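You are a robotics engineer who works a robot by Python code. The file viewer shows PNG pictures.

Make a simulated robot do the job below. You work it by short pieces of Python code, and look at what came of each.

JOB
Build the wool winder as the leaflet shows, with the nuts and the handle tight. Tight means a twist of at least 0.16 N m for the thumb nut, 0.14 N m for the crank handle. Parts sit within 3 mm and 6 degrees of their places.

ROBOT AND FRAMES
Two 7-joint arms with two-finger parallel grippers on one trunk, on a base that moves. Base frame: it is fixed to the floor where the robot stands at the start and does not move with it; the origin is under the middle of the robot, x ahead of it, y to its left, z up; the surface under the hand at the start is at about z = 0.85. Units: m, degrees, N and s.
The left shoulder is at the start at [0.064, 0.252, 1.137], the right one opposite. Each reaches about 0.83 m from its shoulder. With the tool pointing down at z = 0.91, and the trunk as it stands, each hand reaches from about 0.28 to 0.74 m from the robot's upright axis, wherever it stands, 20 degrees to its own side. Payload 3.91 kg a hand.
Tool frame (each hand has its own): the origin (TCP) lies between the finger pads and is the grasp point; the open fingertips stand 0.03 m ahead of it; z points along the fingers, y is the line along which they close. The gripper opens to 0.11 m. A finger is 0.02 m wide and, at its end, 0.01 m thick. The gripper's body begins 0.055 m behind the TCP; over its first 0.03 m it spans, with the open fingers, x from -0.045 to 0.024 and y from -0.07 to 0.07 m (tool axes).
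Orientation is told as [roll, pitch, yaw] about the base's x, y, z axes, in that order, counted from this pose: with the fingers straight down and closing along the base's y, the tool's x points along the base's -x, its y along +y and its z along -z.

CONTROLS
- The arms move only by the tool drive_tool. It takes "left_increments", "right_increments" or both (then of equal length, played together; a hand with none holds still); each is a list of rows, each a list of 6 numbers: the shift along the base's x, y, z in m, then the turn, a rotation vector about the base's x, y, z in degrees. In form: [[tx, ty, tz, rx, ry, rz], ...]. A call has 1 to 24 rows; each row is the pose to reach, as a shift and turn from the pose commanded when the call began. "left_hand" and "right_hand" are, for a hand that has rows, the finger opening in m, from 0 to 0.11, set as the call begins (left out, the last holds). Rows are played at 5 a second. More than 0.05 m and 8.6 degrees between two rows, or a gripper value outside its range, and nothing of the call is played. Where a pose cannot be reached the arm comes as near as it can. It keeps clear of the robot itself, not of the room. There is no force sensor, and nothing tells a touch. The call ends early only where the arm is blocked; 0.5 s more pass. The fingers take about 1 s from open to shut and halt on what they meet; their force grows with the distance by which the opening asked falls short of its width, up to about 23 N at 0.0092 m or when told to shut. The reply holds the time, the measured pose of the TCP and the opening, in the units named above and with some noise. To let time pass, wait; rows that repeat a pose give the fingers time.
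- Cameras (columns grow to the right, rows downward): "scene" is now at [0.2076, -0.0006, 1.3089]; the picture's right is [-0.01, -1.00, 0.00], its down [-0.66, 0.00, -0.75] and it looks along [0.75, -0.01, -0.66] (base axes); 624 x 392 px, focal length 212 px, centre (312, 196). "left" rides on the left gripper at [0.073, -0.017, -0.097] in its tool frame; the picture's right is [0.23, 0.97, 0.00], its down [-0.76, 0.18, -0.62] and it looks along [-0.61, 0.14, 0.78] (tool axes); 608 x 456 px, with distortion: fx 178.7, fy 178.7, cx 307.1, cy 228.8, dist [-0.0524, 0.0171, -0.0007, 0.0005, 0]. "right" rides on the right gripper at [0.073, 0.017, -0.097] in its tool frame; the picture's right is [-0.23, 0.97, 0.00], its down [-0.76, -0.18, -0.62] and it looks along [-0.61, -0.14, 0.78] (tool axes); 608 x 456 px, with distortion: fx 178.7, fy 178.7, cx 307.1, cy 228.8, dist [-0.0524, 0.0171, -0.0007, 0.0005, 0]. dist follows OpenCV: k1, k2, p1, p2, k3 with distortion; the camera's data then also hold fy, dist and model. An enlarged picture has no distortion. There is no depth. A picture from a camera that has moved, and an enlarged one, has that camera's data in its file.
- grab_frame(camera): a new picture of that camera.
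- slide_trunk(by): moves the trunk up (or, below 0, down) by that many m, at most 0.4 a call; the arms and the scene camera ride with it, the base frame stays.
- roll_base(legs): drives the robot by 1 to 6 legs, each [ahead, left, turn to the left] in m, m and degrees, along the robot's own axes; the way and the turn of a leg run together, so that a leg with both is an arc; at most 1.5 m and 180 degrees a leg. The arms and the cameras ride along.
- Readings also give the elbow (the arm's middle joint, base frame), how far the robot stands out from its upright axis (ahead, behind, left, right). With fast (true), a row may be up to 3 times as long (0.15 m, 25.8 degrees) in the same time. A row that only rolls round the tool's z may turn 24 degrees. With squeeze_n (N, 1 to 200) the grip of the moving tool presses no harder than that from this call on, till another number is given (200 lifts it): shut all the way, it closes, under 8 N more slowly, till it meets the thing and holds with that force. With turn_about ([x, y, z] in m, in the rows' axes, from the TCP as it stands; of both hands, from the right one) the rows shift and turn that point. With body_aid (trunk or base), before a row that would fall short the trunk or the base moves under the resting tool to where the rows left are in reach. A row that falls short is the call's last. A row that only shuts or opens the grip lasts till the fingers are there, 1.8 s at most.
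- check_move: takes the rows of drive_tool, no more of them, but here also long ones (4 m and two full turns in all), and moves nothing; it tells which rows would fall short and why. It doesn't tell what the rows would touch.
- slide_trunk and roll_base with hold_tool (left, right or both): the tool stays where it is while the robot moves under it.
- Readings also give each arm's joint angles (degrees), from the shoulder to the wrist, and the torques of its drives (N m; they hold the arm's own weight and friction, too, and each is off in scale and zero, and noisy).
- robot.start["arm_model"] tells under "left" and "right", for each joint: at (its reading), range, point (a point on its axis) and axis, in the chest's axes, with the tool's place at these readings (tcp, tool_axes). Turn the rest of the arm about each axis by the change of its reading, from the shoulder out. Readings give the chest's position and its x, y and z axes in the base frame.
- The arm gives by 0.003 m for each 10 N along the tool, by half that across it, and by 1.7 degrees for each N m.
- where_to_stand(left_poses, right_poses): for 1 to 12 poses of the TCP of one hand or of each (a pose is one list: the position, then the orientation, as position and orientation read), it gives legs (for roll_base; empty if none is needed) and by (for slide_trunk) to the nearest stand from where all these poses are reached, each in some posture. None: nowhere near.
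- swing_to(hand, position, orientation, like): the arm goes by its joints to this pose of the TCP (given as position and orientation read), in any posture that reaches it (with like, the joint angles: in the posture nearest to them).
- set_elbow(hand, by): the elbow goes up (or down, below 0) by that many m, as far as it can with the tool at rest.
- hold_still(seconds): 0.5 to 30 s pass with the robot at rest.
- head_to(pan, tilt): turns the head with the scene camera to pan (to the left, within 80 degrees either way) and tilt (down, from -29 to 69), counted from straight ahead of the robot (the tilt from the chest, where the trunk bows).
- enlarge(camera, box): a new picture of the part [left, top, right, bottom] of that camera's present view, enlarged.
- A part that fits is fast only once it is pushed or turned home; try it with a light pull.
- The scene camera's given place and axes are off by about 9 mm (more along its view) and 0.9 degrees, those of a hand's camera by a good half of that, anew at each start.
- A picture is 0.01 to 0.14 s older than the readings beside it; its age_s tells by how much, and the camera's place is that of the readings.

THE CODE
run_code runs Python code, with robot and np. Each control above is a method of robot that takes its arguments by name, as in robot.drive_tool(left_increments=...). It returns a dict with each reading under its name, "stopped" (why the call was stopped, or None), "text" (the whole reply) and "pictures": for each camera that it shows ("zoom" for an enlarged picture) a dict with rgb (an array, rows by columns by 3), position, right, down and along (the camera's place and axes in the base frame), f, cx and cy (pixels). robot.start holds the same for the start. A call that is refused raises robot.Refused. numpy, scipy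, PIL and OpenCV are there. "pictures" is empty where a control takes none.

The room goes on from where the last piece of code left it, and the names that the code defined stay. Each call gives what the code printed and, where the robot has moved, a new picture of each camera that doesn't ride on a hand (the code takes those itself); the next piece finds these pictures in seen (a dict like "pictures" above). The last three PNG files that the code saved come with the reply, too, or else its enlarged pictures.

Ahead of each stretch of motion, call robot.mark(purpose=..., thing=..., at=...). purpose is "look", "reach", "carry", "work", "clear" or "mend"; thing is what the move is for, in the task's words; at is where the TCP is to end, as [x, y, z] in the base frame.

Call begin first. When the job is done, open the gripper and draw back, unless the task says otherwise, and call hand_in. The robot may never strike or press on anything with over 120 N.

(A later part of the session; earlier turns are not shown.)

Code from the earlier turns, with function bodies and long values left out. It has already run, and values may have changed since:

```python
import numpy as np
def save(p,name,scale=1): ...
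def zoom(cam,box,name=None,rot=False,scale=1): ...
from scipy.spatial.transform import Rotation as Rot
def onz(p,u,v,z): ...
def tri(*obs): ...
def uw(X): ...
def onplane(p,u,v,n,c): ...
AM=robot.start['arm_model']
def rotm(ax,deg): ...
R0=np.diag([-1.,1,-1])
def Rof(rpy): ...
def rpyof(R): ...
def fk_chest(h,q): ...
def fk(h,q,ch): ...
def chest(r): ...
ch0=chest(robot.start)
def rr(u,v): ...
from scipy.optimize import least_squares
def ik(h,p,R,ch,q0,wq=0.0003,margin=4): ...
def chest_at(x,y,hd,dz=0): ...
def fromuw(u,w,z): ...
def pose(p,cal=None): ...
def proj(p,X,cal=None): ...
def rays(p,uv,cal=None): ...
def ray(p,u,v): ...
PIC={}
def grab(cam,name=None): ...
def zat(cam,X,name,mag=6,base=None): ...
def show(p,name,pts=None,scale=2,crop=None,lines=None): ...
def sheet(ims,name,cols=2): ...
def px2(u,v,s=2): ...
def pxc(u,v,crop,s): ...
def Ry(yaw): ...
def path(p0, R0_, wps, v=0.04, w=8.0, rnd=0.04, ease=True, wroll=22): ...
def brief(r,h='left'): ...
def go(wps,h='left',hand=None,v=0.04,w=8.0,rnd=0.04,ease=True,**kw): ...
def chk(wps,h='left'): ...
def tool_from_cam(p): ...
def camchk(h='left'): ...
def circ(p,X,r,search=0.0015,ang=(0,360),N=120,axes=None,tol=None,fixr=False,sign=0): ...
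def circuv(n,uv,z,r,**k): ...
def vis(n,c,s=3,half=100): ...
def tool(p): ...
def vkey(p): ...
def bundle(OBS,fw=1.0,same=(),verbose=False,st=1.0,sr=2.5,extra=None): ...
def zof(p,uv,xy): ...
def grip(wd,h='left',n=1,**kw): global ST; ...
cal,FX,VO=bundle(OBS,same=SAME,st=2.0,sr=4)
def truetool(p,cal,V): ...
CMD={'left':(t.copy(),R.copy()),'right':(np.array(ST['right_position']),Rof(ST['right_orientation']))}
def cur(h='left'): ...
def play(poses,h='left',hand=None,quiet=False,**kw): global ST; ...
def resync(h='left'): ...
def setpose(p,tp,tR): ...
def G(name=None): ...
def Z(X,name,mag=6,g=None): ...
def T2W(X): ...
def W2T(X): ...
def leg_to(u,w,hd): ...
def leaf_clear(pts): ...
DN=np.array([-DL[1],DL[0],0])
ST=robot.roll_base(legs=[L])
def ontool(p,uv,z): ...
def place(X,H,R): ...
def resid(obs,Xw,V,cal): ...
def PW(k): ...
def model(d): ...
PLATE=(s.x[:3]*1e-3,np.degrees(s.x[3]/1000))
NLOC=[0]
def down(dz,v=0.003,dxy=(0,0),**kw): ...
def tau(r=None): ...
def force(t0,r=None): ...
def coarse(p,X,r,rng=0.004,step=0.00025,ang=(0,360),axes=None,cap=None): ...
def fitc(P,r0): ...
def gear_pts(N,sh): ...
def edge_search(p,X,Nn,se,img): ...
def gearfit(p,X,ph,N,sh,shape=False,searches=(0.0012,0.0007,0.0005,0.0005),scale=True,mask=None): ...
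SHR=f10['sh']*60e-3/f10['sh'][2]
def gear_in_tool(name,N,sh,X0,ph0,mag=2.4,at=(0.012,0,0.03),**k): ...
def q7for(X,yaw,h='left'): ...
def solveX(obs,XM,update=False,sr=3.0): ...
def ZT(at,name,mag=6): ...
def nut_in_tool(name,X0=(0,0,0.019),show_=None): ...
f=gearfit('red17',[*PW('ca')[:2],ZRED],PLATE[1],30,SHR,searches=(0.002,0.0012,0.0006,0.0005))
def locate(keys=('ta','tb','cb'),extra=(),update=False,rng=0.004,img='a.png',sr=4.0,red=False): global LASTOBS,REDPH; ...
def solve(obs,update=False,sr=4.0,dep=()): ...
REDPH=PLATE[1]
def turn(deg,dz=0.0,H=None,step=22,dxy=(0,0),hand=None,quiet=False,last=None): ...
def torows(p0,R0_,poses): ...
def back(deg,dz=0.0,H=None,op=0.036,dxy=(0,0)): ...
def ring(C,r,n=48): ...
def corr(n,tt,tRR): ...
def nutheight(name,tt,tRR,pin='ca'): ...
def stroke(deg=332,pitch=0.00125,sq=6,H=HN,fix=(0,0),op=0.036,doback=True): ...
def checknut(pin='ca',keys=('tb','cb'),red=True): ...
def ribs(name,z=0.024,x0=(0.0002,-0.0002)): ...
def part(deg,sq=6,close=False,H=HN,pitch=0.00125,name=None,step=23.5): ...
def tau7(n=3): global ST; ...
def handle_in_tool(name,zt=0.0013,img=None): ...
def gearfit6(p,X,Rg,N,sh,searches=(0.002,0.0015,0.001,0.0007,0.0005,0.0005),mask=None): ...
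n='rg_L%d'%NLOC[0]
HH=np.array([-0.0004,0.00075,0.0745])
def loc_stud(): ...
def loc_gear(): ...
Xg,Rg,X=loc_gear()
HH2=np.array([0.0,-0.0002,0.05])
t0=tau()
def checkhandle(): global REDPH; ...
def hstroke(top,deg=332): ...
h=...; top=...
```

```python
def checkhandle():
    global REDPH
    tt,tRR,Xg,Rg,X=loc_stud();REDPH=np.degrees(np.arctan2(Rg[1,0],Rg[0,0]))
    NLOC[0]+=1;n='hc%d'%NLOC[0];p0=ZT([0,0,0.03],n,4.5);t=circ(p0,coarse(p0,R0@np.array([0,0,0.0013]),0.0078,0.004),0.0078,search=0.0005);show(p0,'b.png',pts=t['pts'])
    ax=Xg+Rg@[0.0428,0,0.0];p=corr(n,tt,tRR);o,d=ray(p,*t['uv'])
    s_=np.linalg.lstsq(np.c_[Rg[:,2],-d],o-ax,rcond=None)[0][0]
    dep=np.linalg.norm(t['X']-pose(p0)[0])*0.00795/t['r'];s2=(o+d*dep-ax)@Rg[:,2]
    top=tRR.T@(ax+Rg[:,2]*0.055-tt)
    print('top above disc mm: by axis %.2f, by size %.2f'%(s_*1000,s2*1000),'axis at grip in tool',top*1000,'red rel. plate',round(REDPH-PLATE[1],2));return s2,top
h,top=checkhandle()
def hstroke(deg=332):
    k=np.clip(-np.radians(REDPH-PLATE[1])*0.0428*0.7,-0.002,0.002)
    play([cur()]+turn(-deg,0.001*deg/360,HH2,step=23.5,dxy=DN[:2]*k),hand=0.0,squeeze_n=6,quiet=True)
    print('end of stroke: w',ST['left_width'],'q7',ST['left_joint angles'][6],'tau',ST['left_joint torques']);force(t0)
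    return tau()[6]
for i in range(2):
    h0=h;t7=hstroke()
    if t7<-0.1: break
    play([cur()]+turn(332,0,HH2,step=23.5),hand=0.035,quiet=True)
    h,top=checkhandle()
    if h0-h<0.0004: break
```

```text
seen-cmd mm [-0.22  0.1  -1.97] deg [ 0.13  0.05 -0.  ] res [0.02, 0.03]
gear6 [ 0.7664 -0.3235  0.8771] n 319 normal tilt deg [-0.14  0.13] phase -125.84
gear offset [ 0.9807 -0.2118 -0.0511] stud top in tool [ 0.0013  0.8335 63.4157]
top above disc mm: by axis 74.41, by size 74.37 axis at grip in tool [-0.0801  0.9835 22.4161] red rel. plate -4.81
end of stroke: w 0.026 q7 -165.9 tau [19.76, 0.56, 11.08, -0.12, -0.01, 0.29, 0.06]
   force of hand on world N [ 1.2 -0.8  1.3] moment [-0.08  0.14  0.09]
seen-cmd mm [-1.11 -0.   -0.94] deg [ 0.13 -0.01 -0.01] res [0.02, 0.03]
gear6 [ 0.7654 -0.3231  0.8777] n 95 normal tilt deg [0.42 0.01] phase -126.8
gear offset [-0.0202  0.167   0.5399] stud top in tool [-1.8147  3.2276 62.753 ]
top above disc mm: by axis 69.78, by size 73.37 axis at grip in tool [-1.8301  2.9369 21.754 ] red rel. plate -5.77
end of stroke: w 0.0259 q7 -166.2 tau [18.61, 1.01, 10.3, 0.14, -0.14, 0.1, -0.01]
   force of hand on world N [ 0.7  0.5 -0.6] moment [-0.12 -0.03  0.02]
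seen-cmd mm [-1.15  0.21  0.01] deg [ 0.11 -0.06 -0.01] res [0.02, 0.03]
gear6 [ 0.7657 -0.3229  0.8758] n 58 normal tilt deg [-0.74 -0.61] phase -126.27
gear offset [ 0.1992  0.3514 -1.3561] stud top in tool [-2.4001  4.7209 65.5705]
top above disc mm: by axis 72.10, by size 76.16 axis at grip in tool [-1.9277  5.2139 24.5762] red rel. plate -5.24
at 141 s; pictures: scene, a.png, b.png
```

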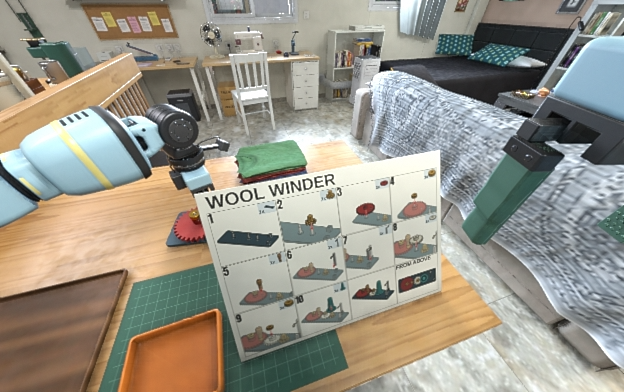

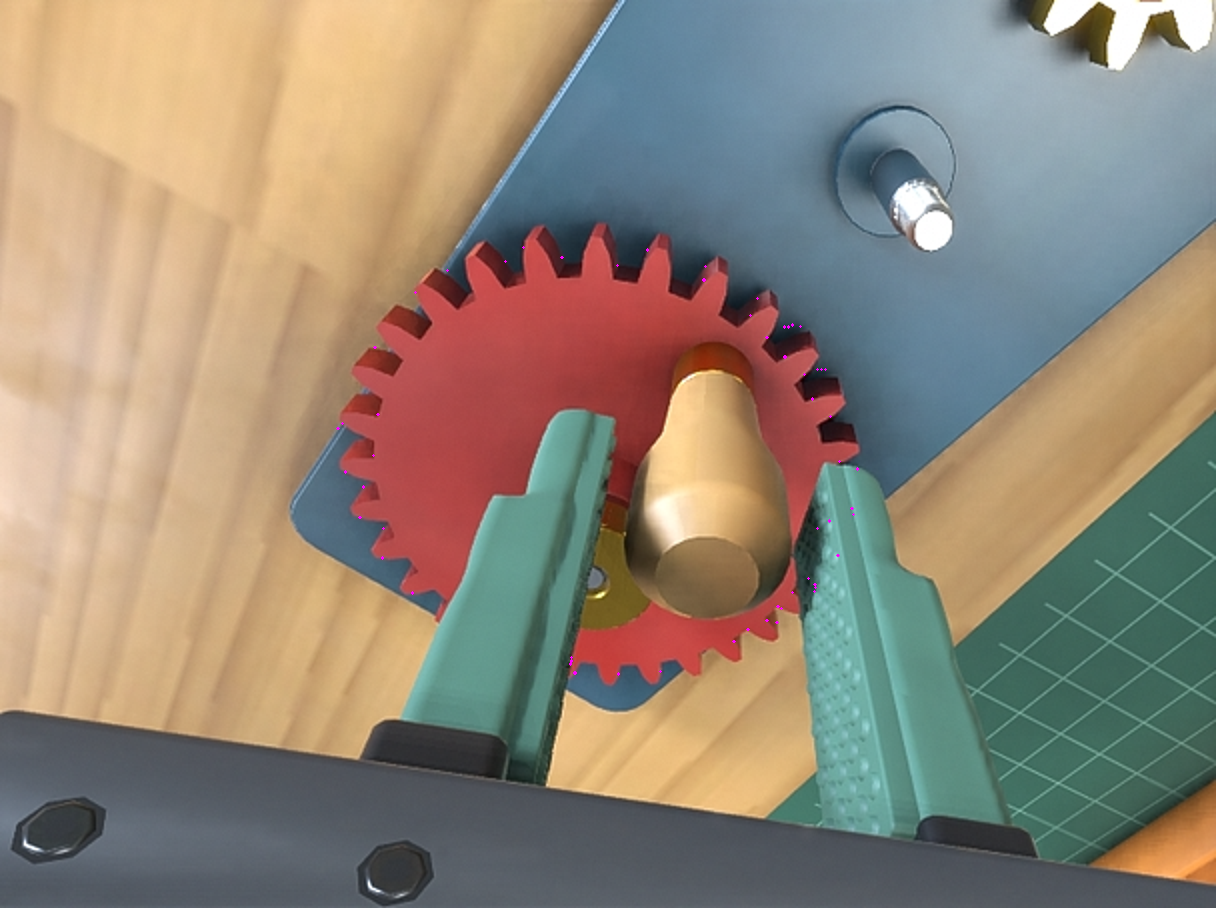

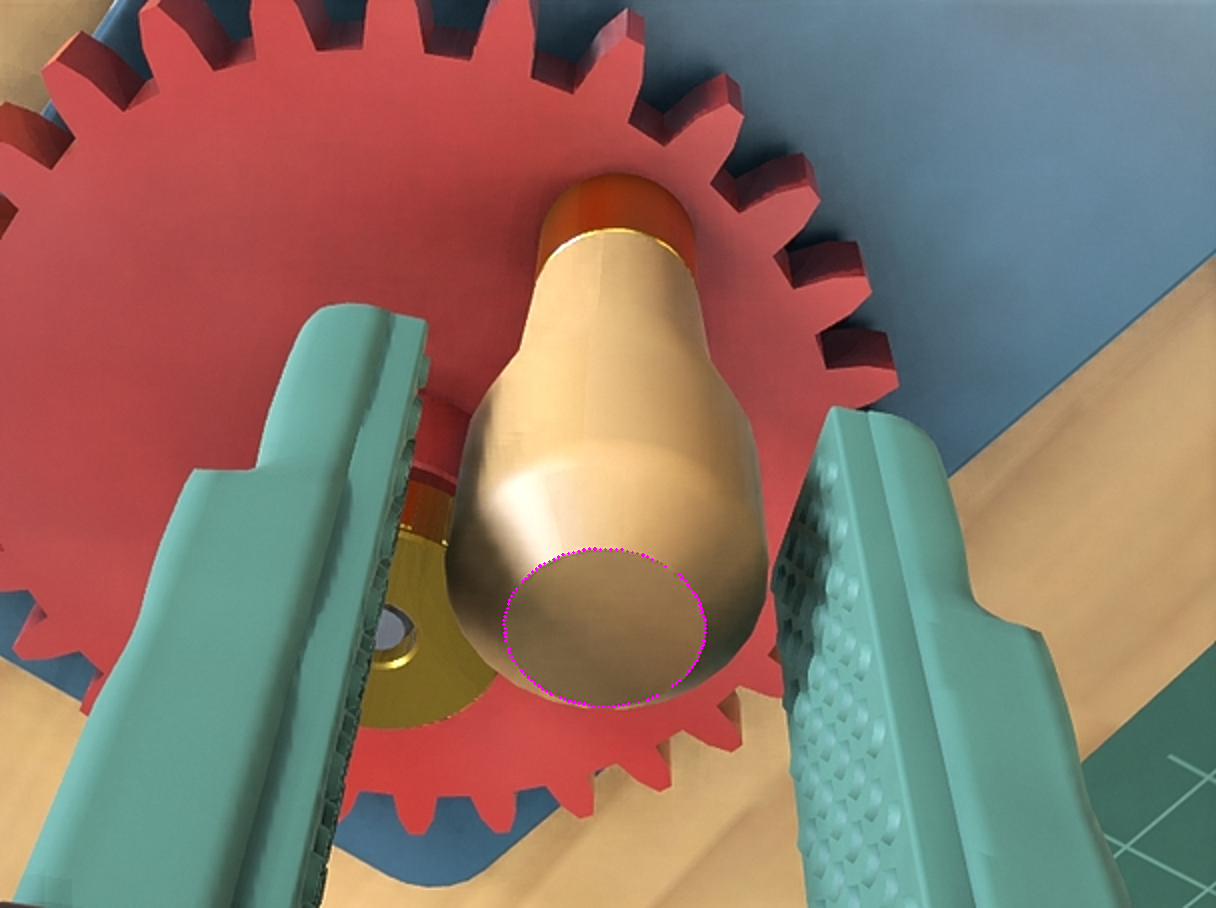

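```python
import io,contextlib
def bestphase(pp,X,ph0,N,sh,span=None,step=None):
    span=span or 180/N;step=step or 360/N/8;best=None
    for d in np.arange(-span,span,step):
        with contextlib.redirect_stdout(io.StringIO()):
            try: f=gearfit(pp,X,ph0+d,N,sh,searches=(0.0015,0.0008,0.0005))
            except Exception as ex: continue
        if best is None or f['n']>best['n']: best=f
    return best
def loc_stud():
    tt,tRR=locate(('tb','cb'),red=False)
    n='rg_L%d'%NLOC[0];Z(PW('rg')+CMD['left'][1][:,0]*0.012,n,2.4);pp=corr(n,tt,tRR)
    f=bestphase(pp,PW('rg'),REDPH,30,SHR)
    Xg,Rg,E=gearfit6(pp,f['Xs'],rotm([0,0,1],f['ph']),30,SHR);show(pp,'a.png',pts=E)
    st=Xg+Rg@[0.0428,0,0.014];X=tRR.T@(st-tt);print('gear offset',(Xg-PW('rg'))*1000,'stud top in tool',X*1000)
    return tt,tRR,Xg,Rg,X
REDPH=PLATE[1]+1
h,top=checkhandle()
```

```text
seen-cmd mm [-1.14  0.21  0.03] deg [ 0.11 -0.06 -0.01] res [0.02, 0.03]
gear6 [ 0.7652 -0.3226  0.8786] n 322 normal tilt deg [ 0.09 -0.05] phase -118.5
gear offset [-0.2189  0.6332  1.465 ] stud top in tool [ 0.1176 -0.0549 62.0716]
top above disc mm: by axis 72.56, by size 72.70 axis at grip in tool [ 0.1647 -0.1415 21.0717] red rel. plate 2.54
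at 141 s; pictures: a.png, b.png
```

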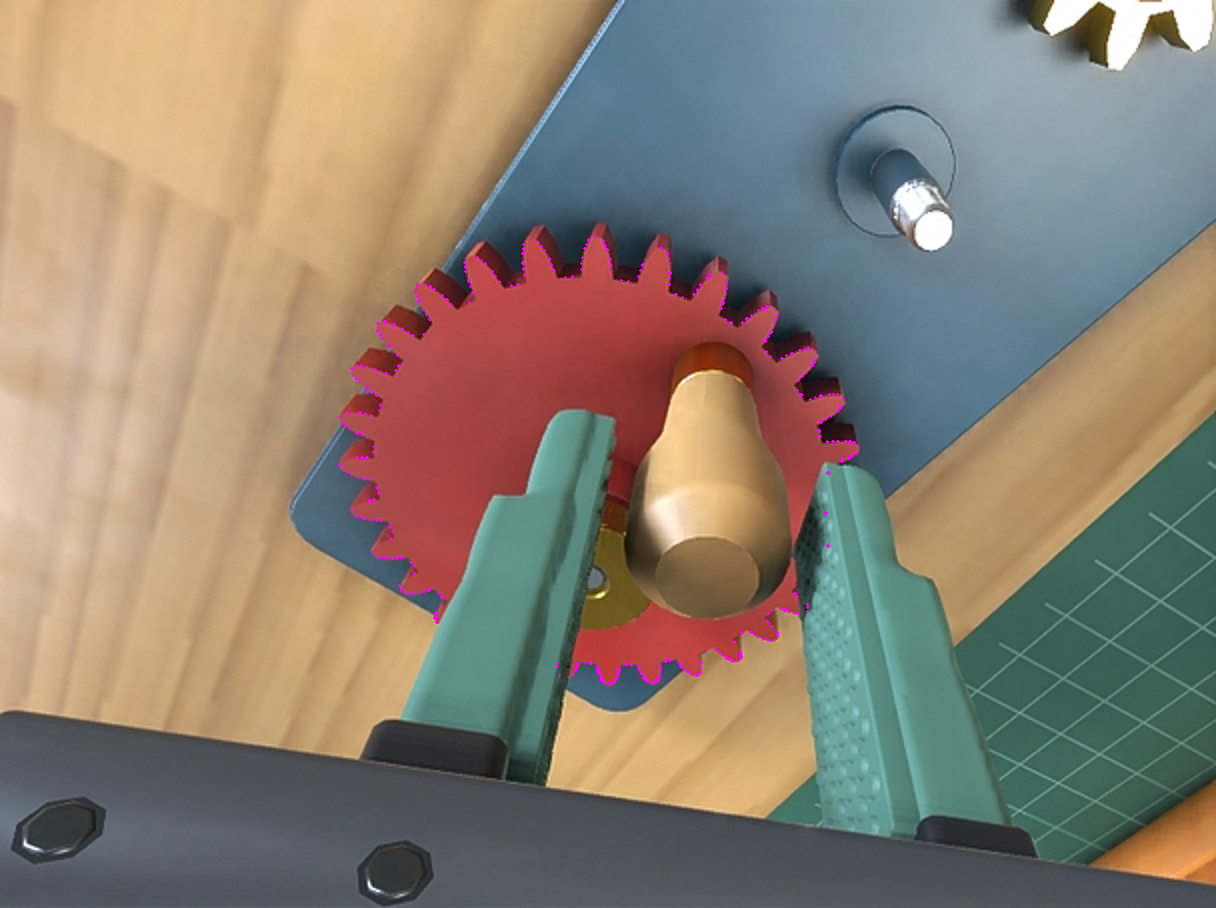

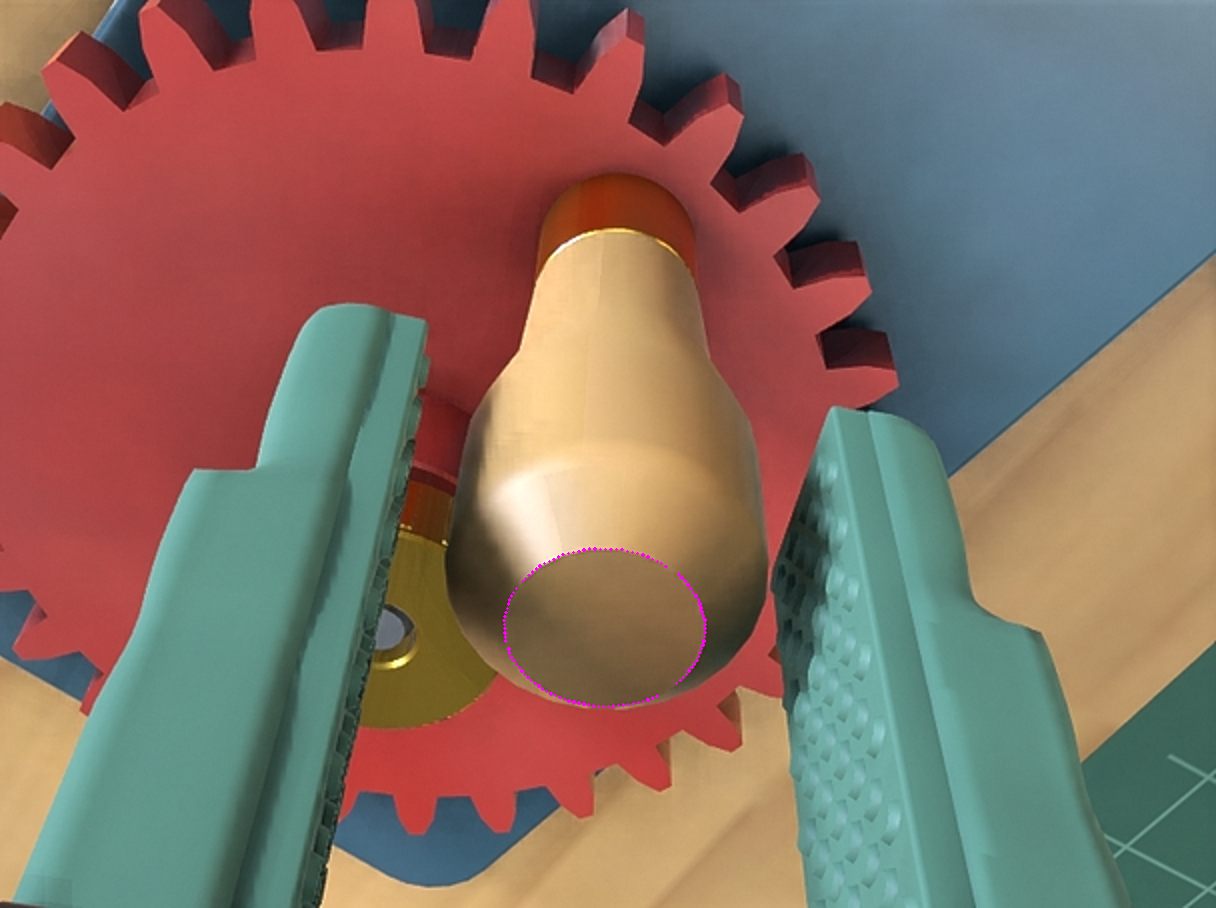

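```python
def hpos():
    NLOC[0]+=1;n='hp%d'%NLOC[0];p0=ZT([0,0,0.03],n,4.5);t=circ(p0,coarse(p0,R0@np.array([0,0,0.002]),0.0078,0.006,0.0003),0.0078,search=0.0005);show(p0,'b.png',pts=t['pts']);return R0@t['X']
prev=None;first=True
while ST['left_joint angles'][6]>-125:
    play(([cur()] if first else [])+turn(-47,0.00013,HH2,step=23.6),hand=0.0,squeeze_n=10,quiet=True);first=False
    X=hpos();print('q7',ST['left_joint angles'][6],'tau7',tau()[6],'w',ST['left_width'],'top',(X*1000).round(2))
    if tau()[6]<-0.11 or (prev is not None and abs(X[0]-prev[0])>0.001): break
    prev=X
force(t0)
```

```text
q7 118.7 tau7 0.01 w 0.0258 top [ 1.32 -0.37  2.  ]
q7 72.0 tau7 0.02 w 0.0258 top [ 1.34 -0.37  2.  ]
q7 24.2 tau7 -0.13 w 0.0259 top [-5.88  4.45  2.  ]
   force of hand on world N [ 2.6  1.4 -2.3] moment [-0.06 -0.05 -0.1 ]
at 144 s; pictures: scene, b.png
```

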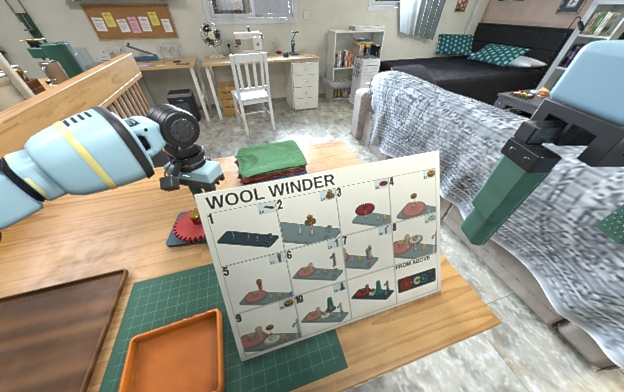

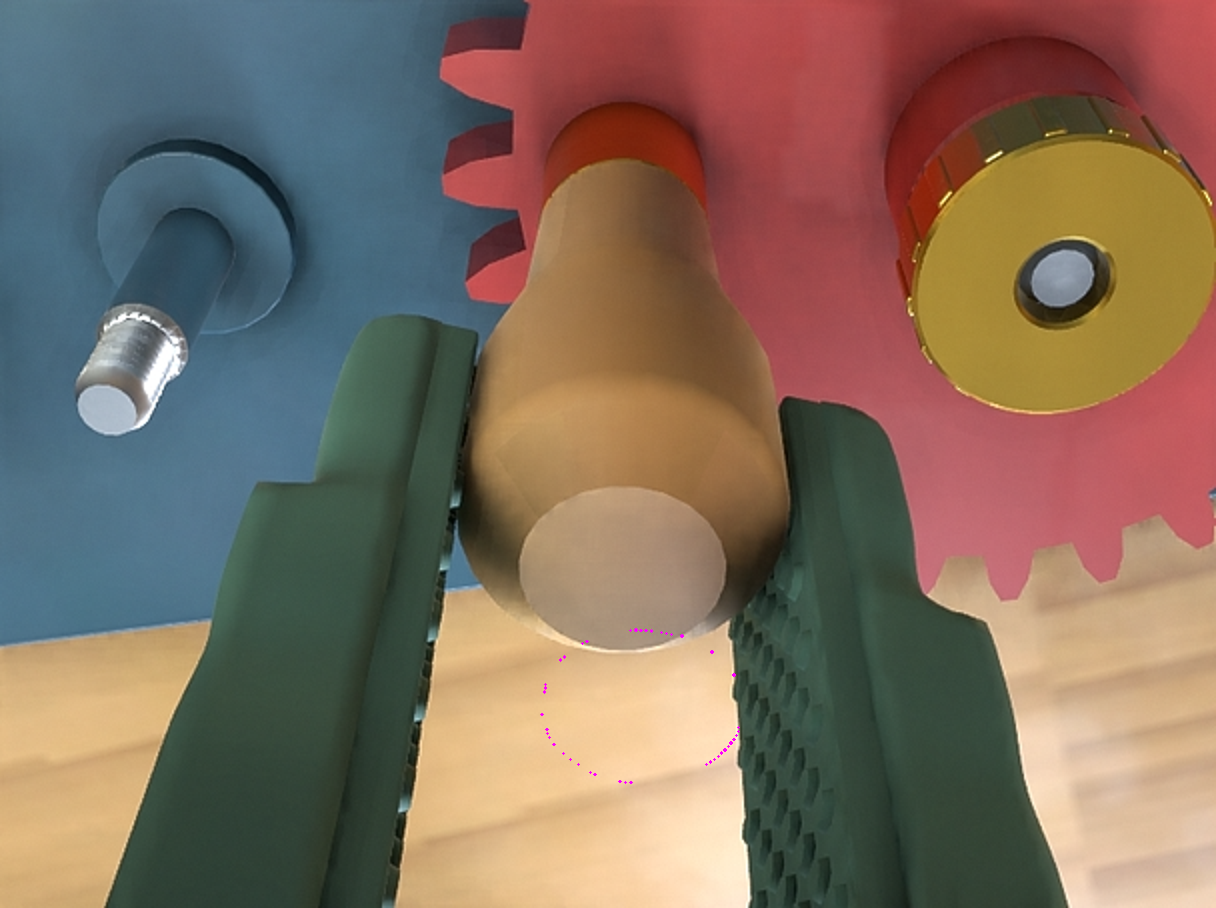

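```python
play([cur()],hand=0.042,quiet=True)
REDPH=PLATE[1]-9
h,top=checkhandle()
```

```text
seen-cmd mm [ 0.83 -1.39 -2.27] deg [-0.15  0.21  0.01] res [0.05, 0.08]
gear6 [ 0.7655 -0.3229  0.8767] n 353 normal tilt deg [ 0.21 -0.33] phase -127.14
gear offset [ 0.0186  0.35   -0.4626] stud top in tool [ 8.0752 -2.8559 61.4399]
top above disc mm: by axis 89.91, by size 82.56 axis at grip in tool [ 7.9032 -3.0466 20.4407] red rel. plate -6.11
at 145 s; pictures: scene, a.png, b.png
```

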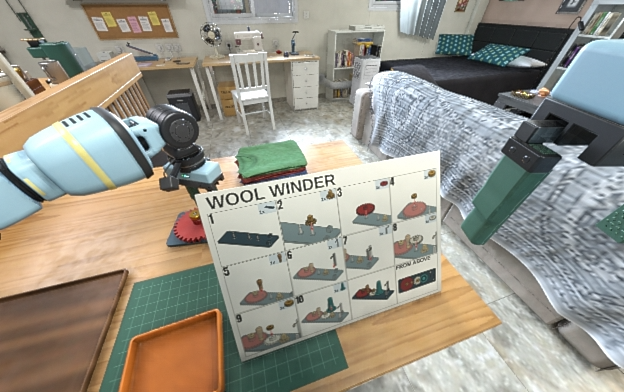

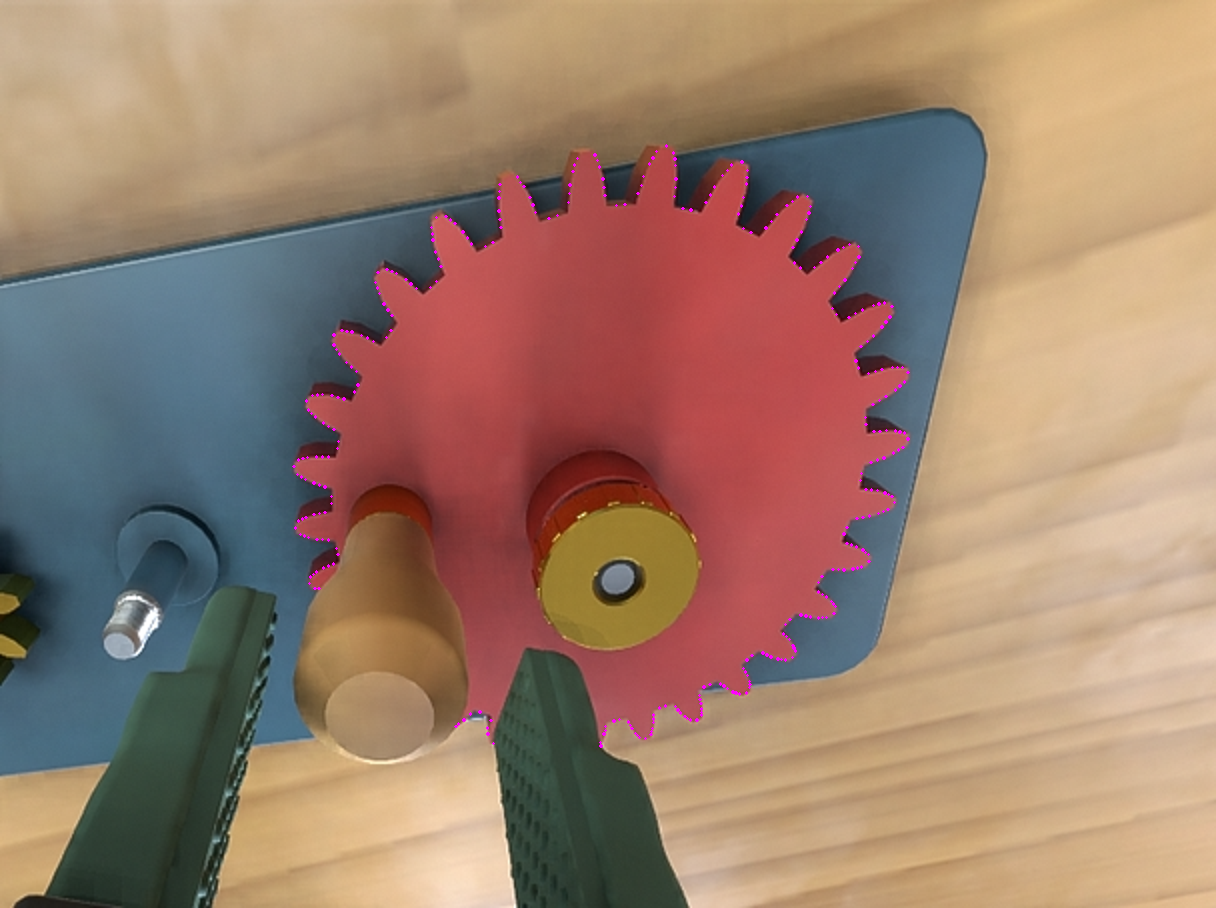

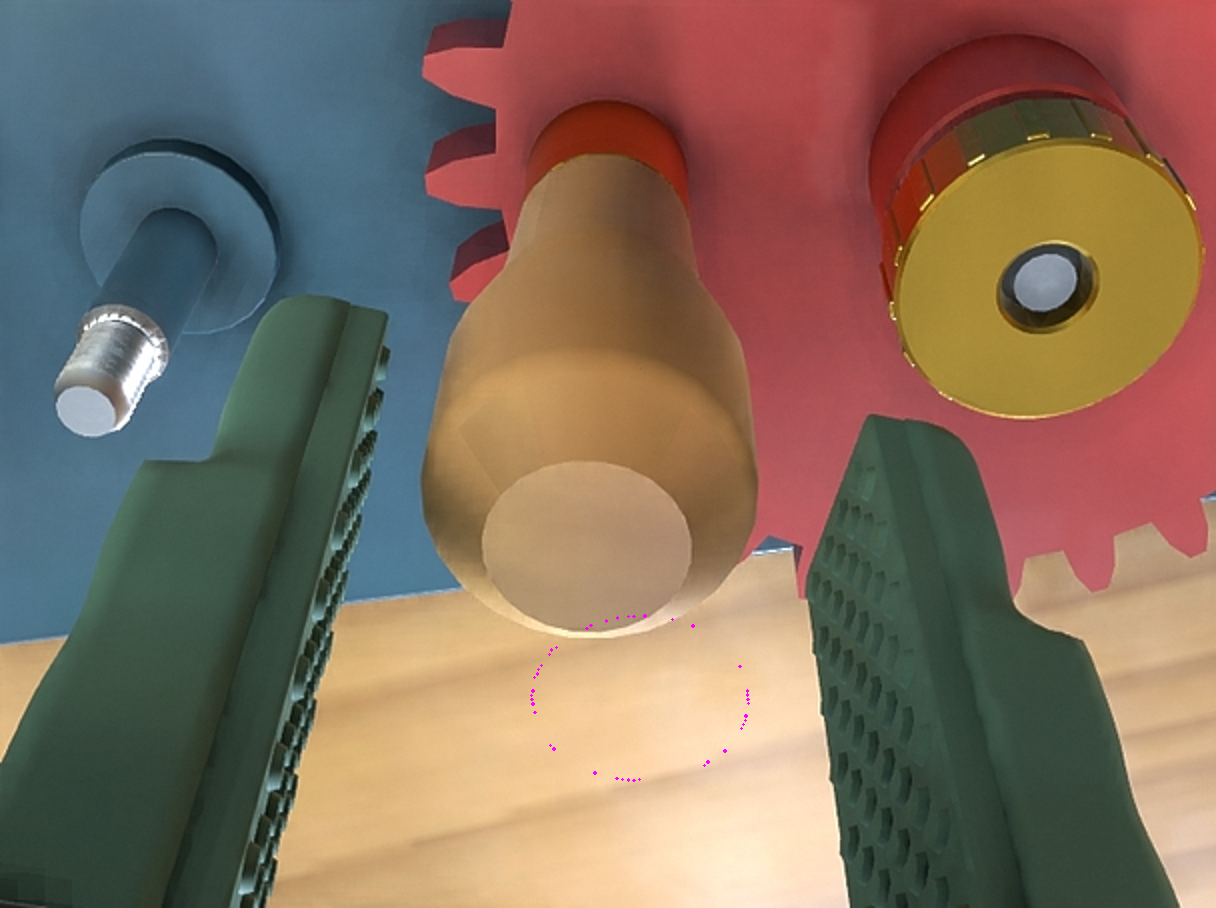

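```python
p,R=cur();ctr=T2W([top[0],top[1]+0.0002,0]);y0=rpyof(R)[2];print(y0)
Rn=rotm([0,0,1],-121-y0)@R
poses=[(p+(ctr-p)*min(1,k/2),rotm([0,0,1],(-121-y0)*s)@R) for k,s in zip(range(1,6),[0.1,0.35,0.65,0.9,1.0])]
play(poses,quiet=True);t0=tau();print(t0)
X=hpos();print('top',X*1000)
play([cur()],hand=0.0,squeeze_n=200,quiet=True);print(tau());ZT([0,0,0.03],'ht0',4.5)
p,R=cur();arc=DN*np.radians(5.5)*0.0428
play([(p+arc*s,rotm([0,0,1],-2.5*s)@R) for s in (0.35,0.7,1.0)]);force(t0)
X=hpos();print('top',X*1000)
Xg,Rg,X=None,None,None
NLOC[0]+=1;n='rg_L%d'%NLOC[0];Z(PW('rg')+CMD['left'][1][:,0]*0.0,n,2.2);f=bestphase(PIC[n],PW('rg'),PLATE[1]-2,30,SHR);print(f['ph']-PLATE[1],f['n']);show(n,'a.png',pts=f['pts'])
```

```text
-53.085707288393905
Traceback (most recent call last):
  File "code83", line 5, in <module>
    play(poses,quiet=True);t0=tau();print(t0)
    ~~~~^^^^^^^^^^^^^^^^^^
  File "code25", line 13, in play
    r=robot.drive_tool(**a,**kw);ST=r
Refused: row 2 steps farther than a row can; nothing moved
at 145 s; pictures: scene
```

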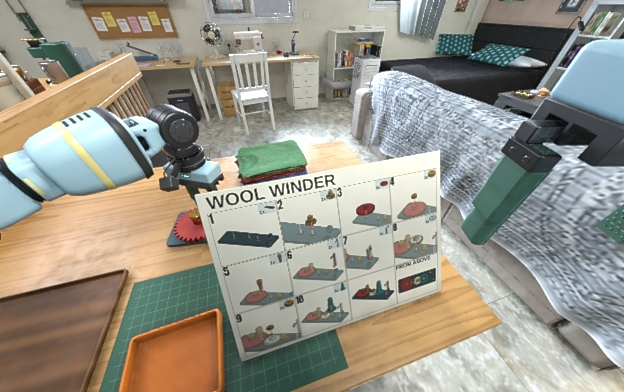

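```python
poses=[(p+(ctr-p)*min(1,k/2),rotm([0,0,1],(-121-y0)*s)@R) for k,s in zip(range(1,6),[0.08,0.2,0.52,0.84,1.0])]
play(poses,quiet=True);t0=tau();print(t0)
X=hpos();print('top',X*1000)
play([cur()],hand=0.0,squeeze_n=200,quiet=True);print(tau());ZT([0,0,0.03],'ht0',4.5)
p,R=cur();arc=DN*np.radians(5.5)*0.0428
play([(p+arc*s,rotm([0,0,1],-2.5*s)@R) for s in (0.35,0.7,1.0)]);force(t0)
X=hpos();print('top',X*1000)
NLOC[0]+=1;n='rg_L%d'%NLOC[0];Z(PW('rg'),n,2.2);f=bestphase(PIC[n],PW('rg'),PLATE[1]-2,30,SHR);print(f['ph']-PLATE[1],f['n']);show(n,'a.png',pts=f['pts'])
```

```text
[18.91  0.35 10.16 -0.1   0.   -0.08  0.1 ]
top [0.7978 0.1569 2.    ]
[18.63  0.36 10.07 -0.18 -0.01 -0.03  0.03]
t 148.0 stopped None | pos [0.7424, -0.3573, 0.9516] rpy [-0.4, 0.0, -123.1] w 0.0252 
   q [116.1, 39.6, -88.0, 79.5, 89.5, -91.7, -44.6] tau [19.33, 0.35, 10.83, -0.35, -0.73, 1.29, -0.27] elbow [0.638  0.164  1.1361] chest z 1.1454
   read-cmd mm [-0.4  0.6 -2.7]
   force of hand on world N [ 4.6 -3.9 -1.7] moment [-0.41 -0.11 -0.37]
top [ 1.0285 -0.3361  2.    ]
2.445682371658677 71
at 148 s; pictures: scene, b.png, a.png
```

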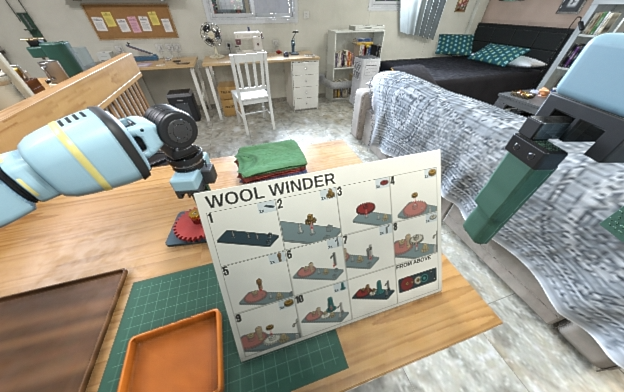

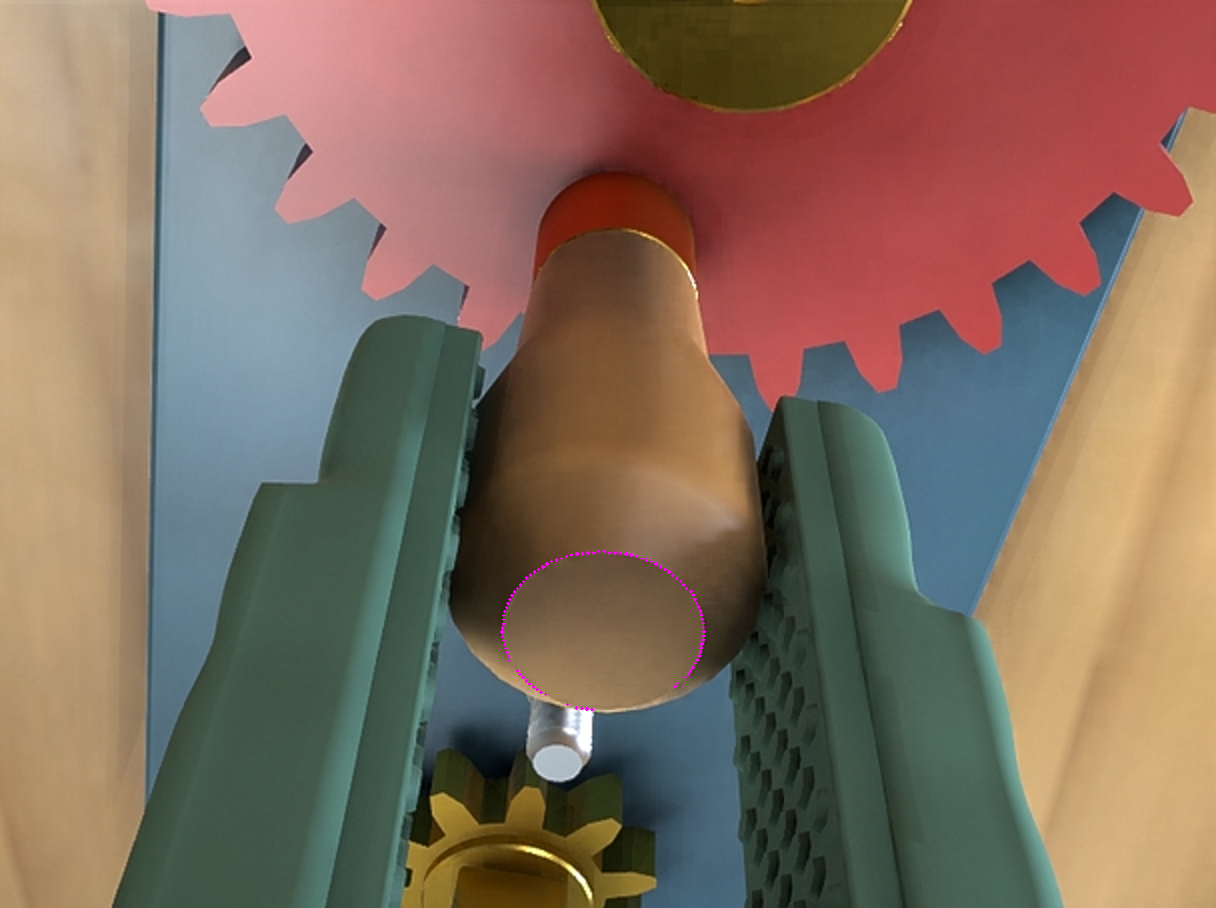

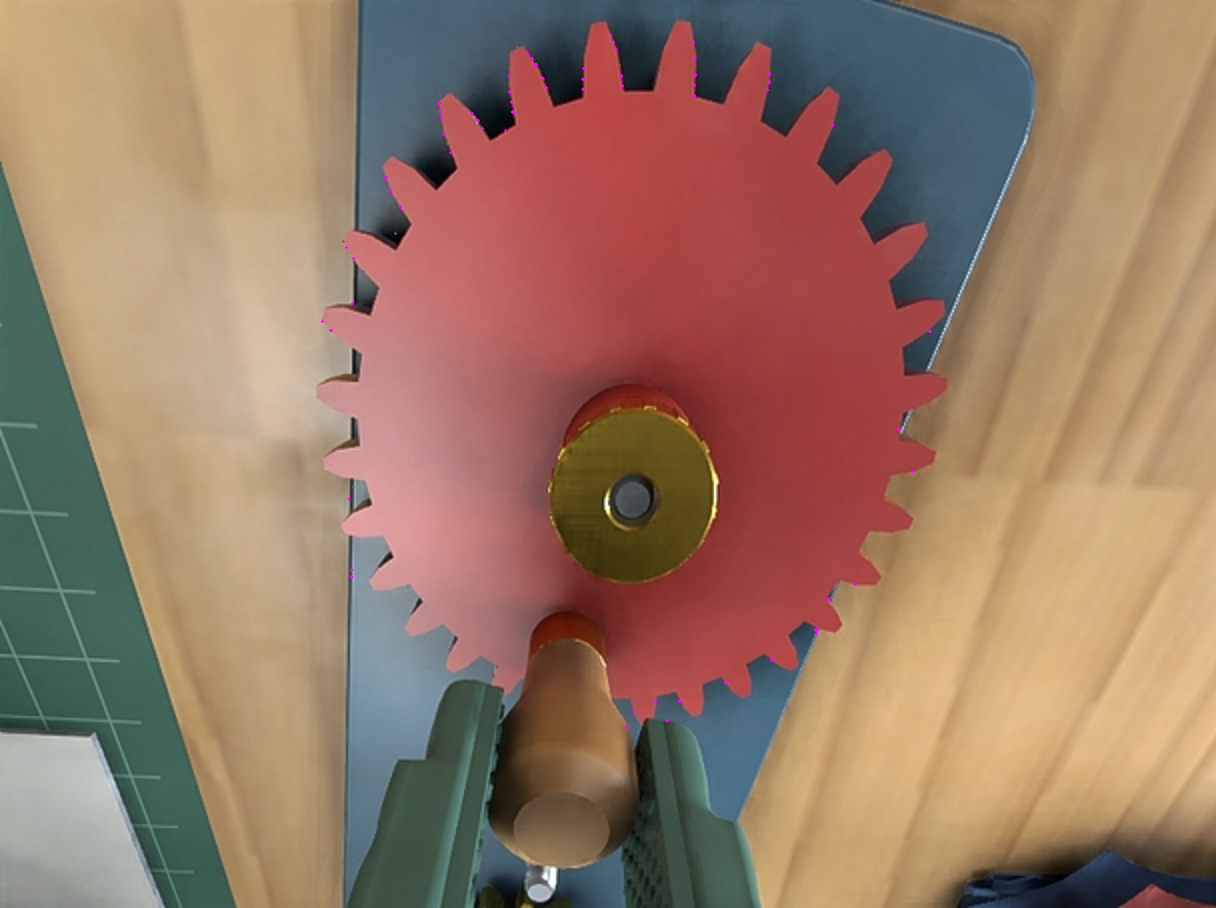

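```python
DL=rotm([0,0,1],PLATE[1])@[1,0,0];DN=rotm([0,0,1],PLATE[1])@[0,1,0];ZU=np.array([0,0,1.])
def postR(b,e,th,camside=1):
    n=np.cross(e,b);t=np.radians(th);z=b*np.sin(t)-n*np.cos(t);x=camside*(b*np.cos(t)+n*np.sin(t));return np.c_[x,np.cross(z,x),z]
def postpose(top,b,e,th,bA,camside=1,nA=-0.0045):
    """top: centre of the post's top end; corner A of the fingertips lies bA down the post"""
    n=np.cross(e,b);R=postR(b,e,th,camside);A=top+b*bA+n*nA
    return A-R@np.array([-0.01*camside,0,0.03]),R
LT=(FX['lp0']+FX['lp1'])/2-[0,0,0.006];LB=(FX['lp2']+FX['lp3'])/2-[0,0,0.006];bL=(LB-LT)*[1,1,0];print(np.linalg.norm(bL));bL/=np.linalg.norm(bL);eL=np.cross(bL,ZU);print(bL,eL,np.cross(eL,bL))
def allik(h,p,R,ch,n=24,seed=0):
    rng=np.random.default_rng(seed);lo,hi=np.array(AM[h]['range']).T;out=[]
    for i in range(n):
        q0=rng.uniform(lo+10,hi-10);q,e=ik(h,p,R,ch,q0,wq=0.002)
        if e<0.5: out.append(q)
    return out
import time;t_=time.time()
for th in [45,55]:
  pz,Rz=postpose(PW('sf')+[0,0,0.104-0.021],-ZU,-DN,th,0.035)
  print('theta',th,'tcp',uw(pz),'wrist',uw(pz-0.19*Rz[:,2]),rpyof(Rz))
  for h,(u,w,hd) in [('left',(0.175,-0.145,-39)),('left',(0.175,-0.27,-50)),('left',(0.175,-0.37,-40)),('left',(0.175,-0.22,-65)),('left',(0.175,-0.45,-30)),('right',(0.175,-0.145,0)),('right',(0.175,-0.145,-15))]:
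    B_=fromuw(u,w,0);ch=chest_at(B_[0],B_[1],hd);S=allik(h,pz,Rz,ch,14)
    if not S: print(h,u,w,hd,'none');continue
    cl=[leaf_clear(fk(h,q,ch)[2]) for q in S];k=np.argsort(cl)[::-1][:2]
    for i in k: print(h,u,w,hd,'clear',round(cl[i],3),S[i].round(),'elbow',uw(fk(h,S[i],ch)[2][3]))
print(time.time()-t_)
```

```text
0.10333203379034564
[0.6747 0.7381 0.    ] [ 0.7381 -0.6747  0.    ] [-0.  0.  1.]
theta 45 tcp [ 0.8192 -0.2844  0.9475] wrist [ 0.7934 -0.4163  1.0818] [  0.     -45.      58.9661]
left 0.175 -0.145 -39 none
left 0.175 -0.27 -50 clear -0.001 [ 126.   23. -117.   72.  -94.  111.  -28.] elbow [ 0.6805 -0.1441  1.1743]
left 0.175 -0.27 -50 clear -0.001 [ 126.   23. -117.   72.  -94.  111.  -28.] elbow [ 0.6805 -0.1441  1.1743]
left 0.175 -0.37 -40 clear -0.009 [ 124.   24. -113.   75. -103.  111.  -35.] elbow [ 0.652  -0.1545  1.1645]
left 0.175 -0.37 -40 clear -0.009 [ 124.   24. -113.   75. -103.  111.  -35.] elbow [ 0.652  -0.1545  1.1645]
left 0.175 -0.22 -65 clear 0.02 [ -44.  143.   48.   83.   96. -106.  161.] elbow [ 0.7175 -0.1456  1.2095]
left 0.175 -0.22 -65 clear 0.005 [ 131.   40. -123.   83.  -89.  111.  -19.] elbow [ 0.7235 -0.1349  1.1882]
left 0.175 -0.45 -30 clear -0.039 [ 120.   21. -105.   71. -113.  111.  -45.] elbow [ 0.6112 -0.1748  1.1438]
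left 0.175 -0.45 -30 clear -0.039 [ 120.   21. -105.   71. -113.  111.  -45.] elbow [ 0.6112 -0.1748  1.1438]
right 0.175 -0.145 0 clear 0.028 [ 142.   -5.  133.   94.  -85.  -85. -141.] elbow [ 0.6068 -0.2454  1.2587]
right 0.175 -0.145 0 clear -0.014 [ 148.   63. -143.   94.  -30.   37.  111.] elbow [ 0.5607 -0.5795  1.2018]
right 0.175 -0.145 -15 clear -0.003 [ 136.  -19.  135.   77.  -81.  -85. -128.] elbow [ 0.5587 -0.2742  1.2234]
right 0.175 -0.145 -15 clear -0.005 [ 140.   33. -143.   77.   -2.   40.   93.] elbow [ 0.5461 -0.5311  1.2263]
theta 55 tcp [ 0.8197 -0.2815  0.9522] wrist [ 0.7989 -0.3885  1.1078] [  0.     -35.      58.9661]
left 0.175 -0.145 -39 none
left 0.175 -0.27 -50 clear -0.004 [ 124.   30. -107.   76.  -97.  110.  -28.] elbow [ 0.6866 -0.1064  1.1641]
left 0.175 -0.27 -50 clear -0.008 [ 123.   31. -105.   76.  -98.  111.  -29.] elbow [ 0.6872 -0.105   1.1581]
left 0.175 -0.37 -40 clear -0.008 [ 124.   30. -107.   78. -101.  107.  -36.] elbow [ 0.6507 -0.1235  1.1643]
left 0.175 -0.37 -40 clear -0.023 [ 120.   31. -100.   78. -106.  111.  -37.] elbow [ 0.6514 -0.1201  1.1472]
left 0.175 -0.22 -65 clear 0.05 [-34. 143.  36.  87. 105. -92. 159.] elbow [ 0.7076 -0.1307  1.2509]
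left 0.175 -0.22 -65 clear 0.002 [ 127.   48. -110.   87.  -94.  111.  -19.] elbow [ 0.7299 -0.0938  1.1688]
left 0.175 -0.45 -30 clear -0.023 [ 122.   25. -104.   73. -106.  105.  -46.] elbow [ 0.6072 -0.1515  1.1573]
left 0.175 -0.45 -30 clear -0.047 [ 116.   26.  -93.   73. -115.  111.  -48.] elbow [ 0.607  -0.1473  1.1278]
right 0.175 -0.145 0 clear 0.031 [ 141.  -12.  127.   94.  -87.  -83. -135.] elbow [ 0.5928 -0.2096  1.2521]
right 0.175 -0.145 0 clear 0.008 [ 151.   59. -143.   93.  -43.   42.  125.] elbow [ 0.5698 -0.5625  1.2195]
right 0.175 -0.145 -15 clear 0.019 [ 142.  -19.  142.   76.  -94.  -75. -123.] elbow [ 0.5496 -0.2727  1.2484]
right 0.175 -0.145 -15 clear 0.016 [ 142.   29. -143.   76.  -16.   43.  108.] elbow [ 0.5497 -0.5118  1.2418]
38.810762882232666
at 148 s; pictures: none, as the robot has not moved
```

```python
from scipy.spatial import cKDTree
BOARD=np.array([fromuw(0.487+0.155*a,-0.127-0.42*b,0.85+0.26*a) for a in np.linspace(0,1,40) for b in np.linspace(0,1,60)]);BT=cKDTree(BOARD)
def leaf_clear(pts):
    s=np.linspace(0,1,25)
    ax=(pts[5]-pts[4])/np.linalg.norm(pts[5]-pts[4])
    segs=[(pts[1],pts[3],0.06),(pts[3],pts[5]-0.10*ax,0.062),(pts[5]-0.1*ax,pts[5],0.045),(pts[5],pts[6]+(pts[6]-pts[5])*0.8,0.05)]
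    P=np.concatenate([a+np.outer(s,b-a) for a,b,r in segs]);r=np.repeat([x[2] for x in segs],len(s))
    return np.min(BT.query(P)[0]-r)
def chest_at(x,y,hd,dz=0):
    Rz=rotm([0,0,1],hd);return np.array([x,y,0])+Rz@(ch0[0]-[0.0025,-0.0017,0])+[0,0,dz],Rz@rotm([0,1,0],-52*dz)@ch0[1]
def ikc(h,p,R,ch,q0,want=0.12,margin=4):
    lo=np.array(AM[h]['range'])[:,0]+margin;hi=np.array(AM[h]['range'])[:,1]-margin;q0=np.clip(q0,lo+1e-3,hi-1e-3)
    def f(q):
        pp,RR,pts,_=fk(h,q,ch)
        return np.r_[(pp-p)*1000,Rot.from_matrix(RR@R.T).as_rotvec(degrees=True)*2,max(0,want-leaf_clear(pts))*10,0.0005*(q-q0)]
    s=least_squares(f,q0,bounds=(lo,hi),max_nfev=80);pts=fk(h,s.x,ch)[2]
    return s.x,np.linalg.norm(s.fun[:6]),leaf_clear(pts),pts
t_=time.time()
for th in [58]:
  pz,Rz=postpose(PW('sf')+[0,0,0.104-0.021],-ZU,-DN,th,0.04)
  for dz in [0.0,0.10]:
   for h,(u,w,hd) in [('left',(0.175,-0.2,-55)),('left',(0.175,-0.27,-50)),('left',(0.175,-0.3,-65)),('left',(0.175,-0.37,-45)),('left',(0.175,-0.22,-65)),('left',(0.175,-0.45,-40)),('right',(0.175,-0.145,5)),('right',(0.175,-0.05,0))]:
    B_=fromuw(u,w,0);ch=chest_at(B_[0],B_[1],hd,dz)
    for q0 in ([[124,30,-107,76,-97,105,-28],[124,30,-107,76,83,-105,150]] if h=='left' else [[148,55,-130,90,-40,45,120]]):
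        q,e,cl,pts=ikc(h,pz,Rz,ch,np.array(q0,float))
        print(th,dz,h,u,w,hd,'err',round(e,1),'clear',round(cl,3),q.round(),'elbow',uw(pts[3]))
print(time.time()-t_)
```

```text
58 0.0 left 0.175 -0.2 -55 err 0.0 clear 0.056 [ 141.   17. -143.   71.  -66.   87.  -30.] elbow [ 0.6672 -0.1357  1.2443]
58 0.0 left 0.175 -0.2 -55 err 0.0 clear 0.056 [ 141.   17. -143.   71.  114.  -88.  150.] elbow [ 0.6672 -0.1359  1.2442]
58 0.0 left 0.175 -0.27 -50 err 0.0 clear 0.057 [ 143.   20. -143.   77.  -70.   85.  -31.] elbow [ 0.6605 -0.1451  1.2538]
58 0.0 left 0.175 -0.27 -50 err 0.0 clear 0.057 [ 143.   20. -143.   77.  111.  -85.  149.] elbow [ 0.6605 -0.1452  1.2537]
58 0.0 left 0.175 -0.3 -65 err 0.0 clear 0.038 [ 151.   54. -143.  100.  -85.   94.  -21.] elbow [ 0.7124 -0.111   1.2342]
58 0.0 left 0.175 -0.3 -65 err 0.0 clear 0.038 [ 151.   54. -143.  100.   95.  -94.  159.] elbow [ 0.7124 -0.1112  1.2343]
58 0.0 left 0.175 -0.37 -45 err 0.0 clear 0.055 [ 145.   28. -143.   86.  -77.   84.  -33.] elbow [ 0.6477 -0.1569  1.2593]
58 0.0 left 0.175 -0.37 -45 err 0.0 clear 0.054 [ 145.   28. -143.   86.  103.  -84.  147.] elbow [ 0.6477 -0.157   1.2593]
58 0.0 left 0.175 -0.22 -65 err 0.0 clear 0.05 [ 147.   39. -143.   89.  -75.   90.  -21.] elbow [ 0.7097 -0.1194  1.2492]
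58 0.0 left 0.175 -0.22 -65 err 0.0 clear 0.049 [ 147.   39. -143.   89.  105.  -90.  159.] elbow [ 0.7097 -0.1196  1.2492]
58 0.0 left 0.175 -0.45 -40 err 0.0 clear 0.045 [ 146.   32. -143.   88.  -82.   82.  -38.] elbow [ 0.6245 -0.1732  1.2572]
58 0.0 left 0.175 -0.45 -40 err 0.0 clear 0.045 [ 146.   32. -143.   88.   98.  -82.  142.] elbow [ 0.6245 -0.1734  1.2572]
58 0.0 right 0.175 -0.145 5 err 0.0 clear -0.001 [ 155.   69. -143.   98.  -56.   47.  135.] elbow [ 0.5757 -0.5702  1.2005]
58 0.0 right 0.175 -0.05 0 err 0.0 clear -0.011 [ 154.   70. -143.   90.  -48.   53.  120.] elbow [ 0.5352 -0.5115  1.1953]
58 0.1 left 0.175 -0.2 -55 err 0.0 clear 0.074 [ 123.   16. -143.   66.  -70.   81.  -27.] elbow [ 0.6776 -0.1535  1.2804]
58 0.1 left 0.175 -0.2 -55 err 0.0 clear 0.074 [ 123.   16. -142.   66.  109.  -81.  153.] elbow [ 0.679  -0.151   1.2778]
58 0.1 left 0.175 -0.27 -50 err 0.0 clear 0.076 [ 125.   19. -143.   73.  -75.   78.  -27.] elbow [ 0.6749 -0.163   1.2904]
58 0.1 left 0.175 -0.27 -50 err 0.0 clear 0.075 [ 124.   20. -141.   73.  103.  -80.  153.] elbow [ 0.6769 -0.1581  1.2855]
58 0.1 left 0.175 -0.3 -65 err 0.0 clear 0.094 [ 132.   52. -143.   96.  -90.   83.  -17.] elbow [ 0.727  -0.1407  1.291 ]
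58 0.1 left 0.175 -0.3 -65 err 0.0 clear 0.094 [ 132.   52. -143.   96.   90.  -83.  163.] elbow [ 0.727  -0.1408  1.291 ]
58 0.1 left 0.175 -0.37 -45 err 0.0 clear 0.075 [ 128.   26. -143.   81.  -82.   76.  -29.] elbow [ 0.6665 -0.1754  1.2986]
58 0.1 left 0.175 -0.37 -45 err 0.0 clear 0.075 [ 128.   26. -143.   81.   98.  -76.  151.] elbow [ 0.6665 -0.1756  1.2985]
58 0.1 left 0.175 -0.22 -65 err 0.0 clear 0.093 [ 129.   37. -143.   84.  -80.   81.  -18.] elbow [ 0.7215 -0.1455  1.2949]
58 0.1 left 0.175 -0.22 -65 err 0.0 clear 0.093 [ 129.   37. -143.   84.  100.  -81.  162.] elbow [ 0.7214 -0.1456  1.2948]
58 0.1 left 0.175 -0.45 -40 err 0.0 clear 0.068 [ 128.   30. -143.   83.  -87.   75.  -33.] elbow [ 0.6455 -0.1908  1.2985]
58 0.1 left 0.175 -0.45 -40 err 0.0 clear 0.067 [ 128.   30. -143.   83.   93.  -75.  147.] elbow [ 0.6456 -0.1909  1.2985]
58 0.1 right 0.175 -0.145 5 err 0.0 clear 0.042 [ 134.   65. -143.   94.  -50.   33.  125.] elbow [ 0.6006 -0.548   1.2734]
58 0.1 right 0.175 -0.05 0 err 0.0 clear 0.029 [ 132.   66. -143.   85.  -40.   41.  108.] elbow [ 0.5614 -0.4919  1.2688]
30.064143180847168
at 148 s; pictures: none, as the robot has not moved
```

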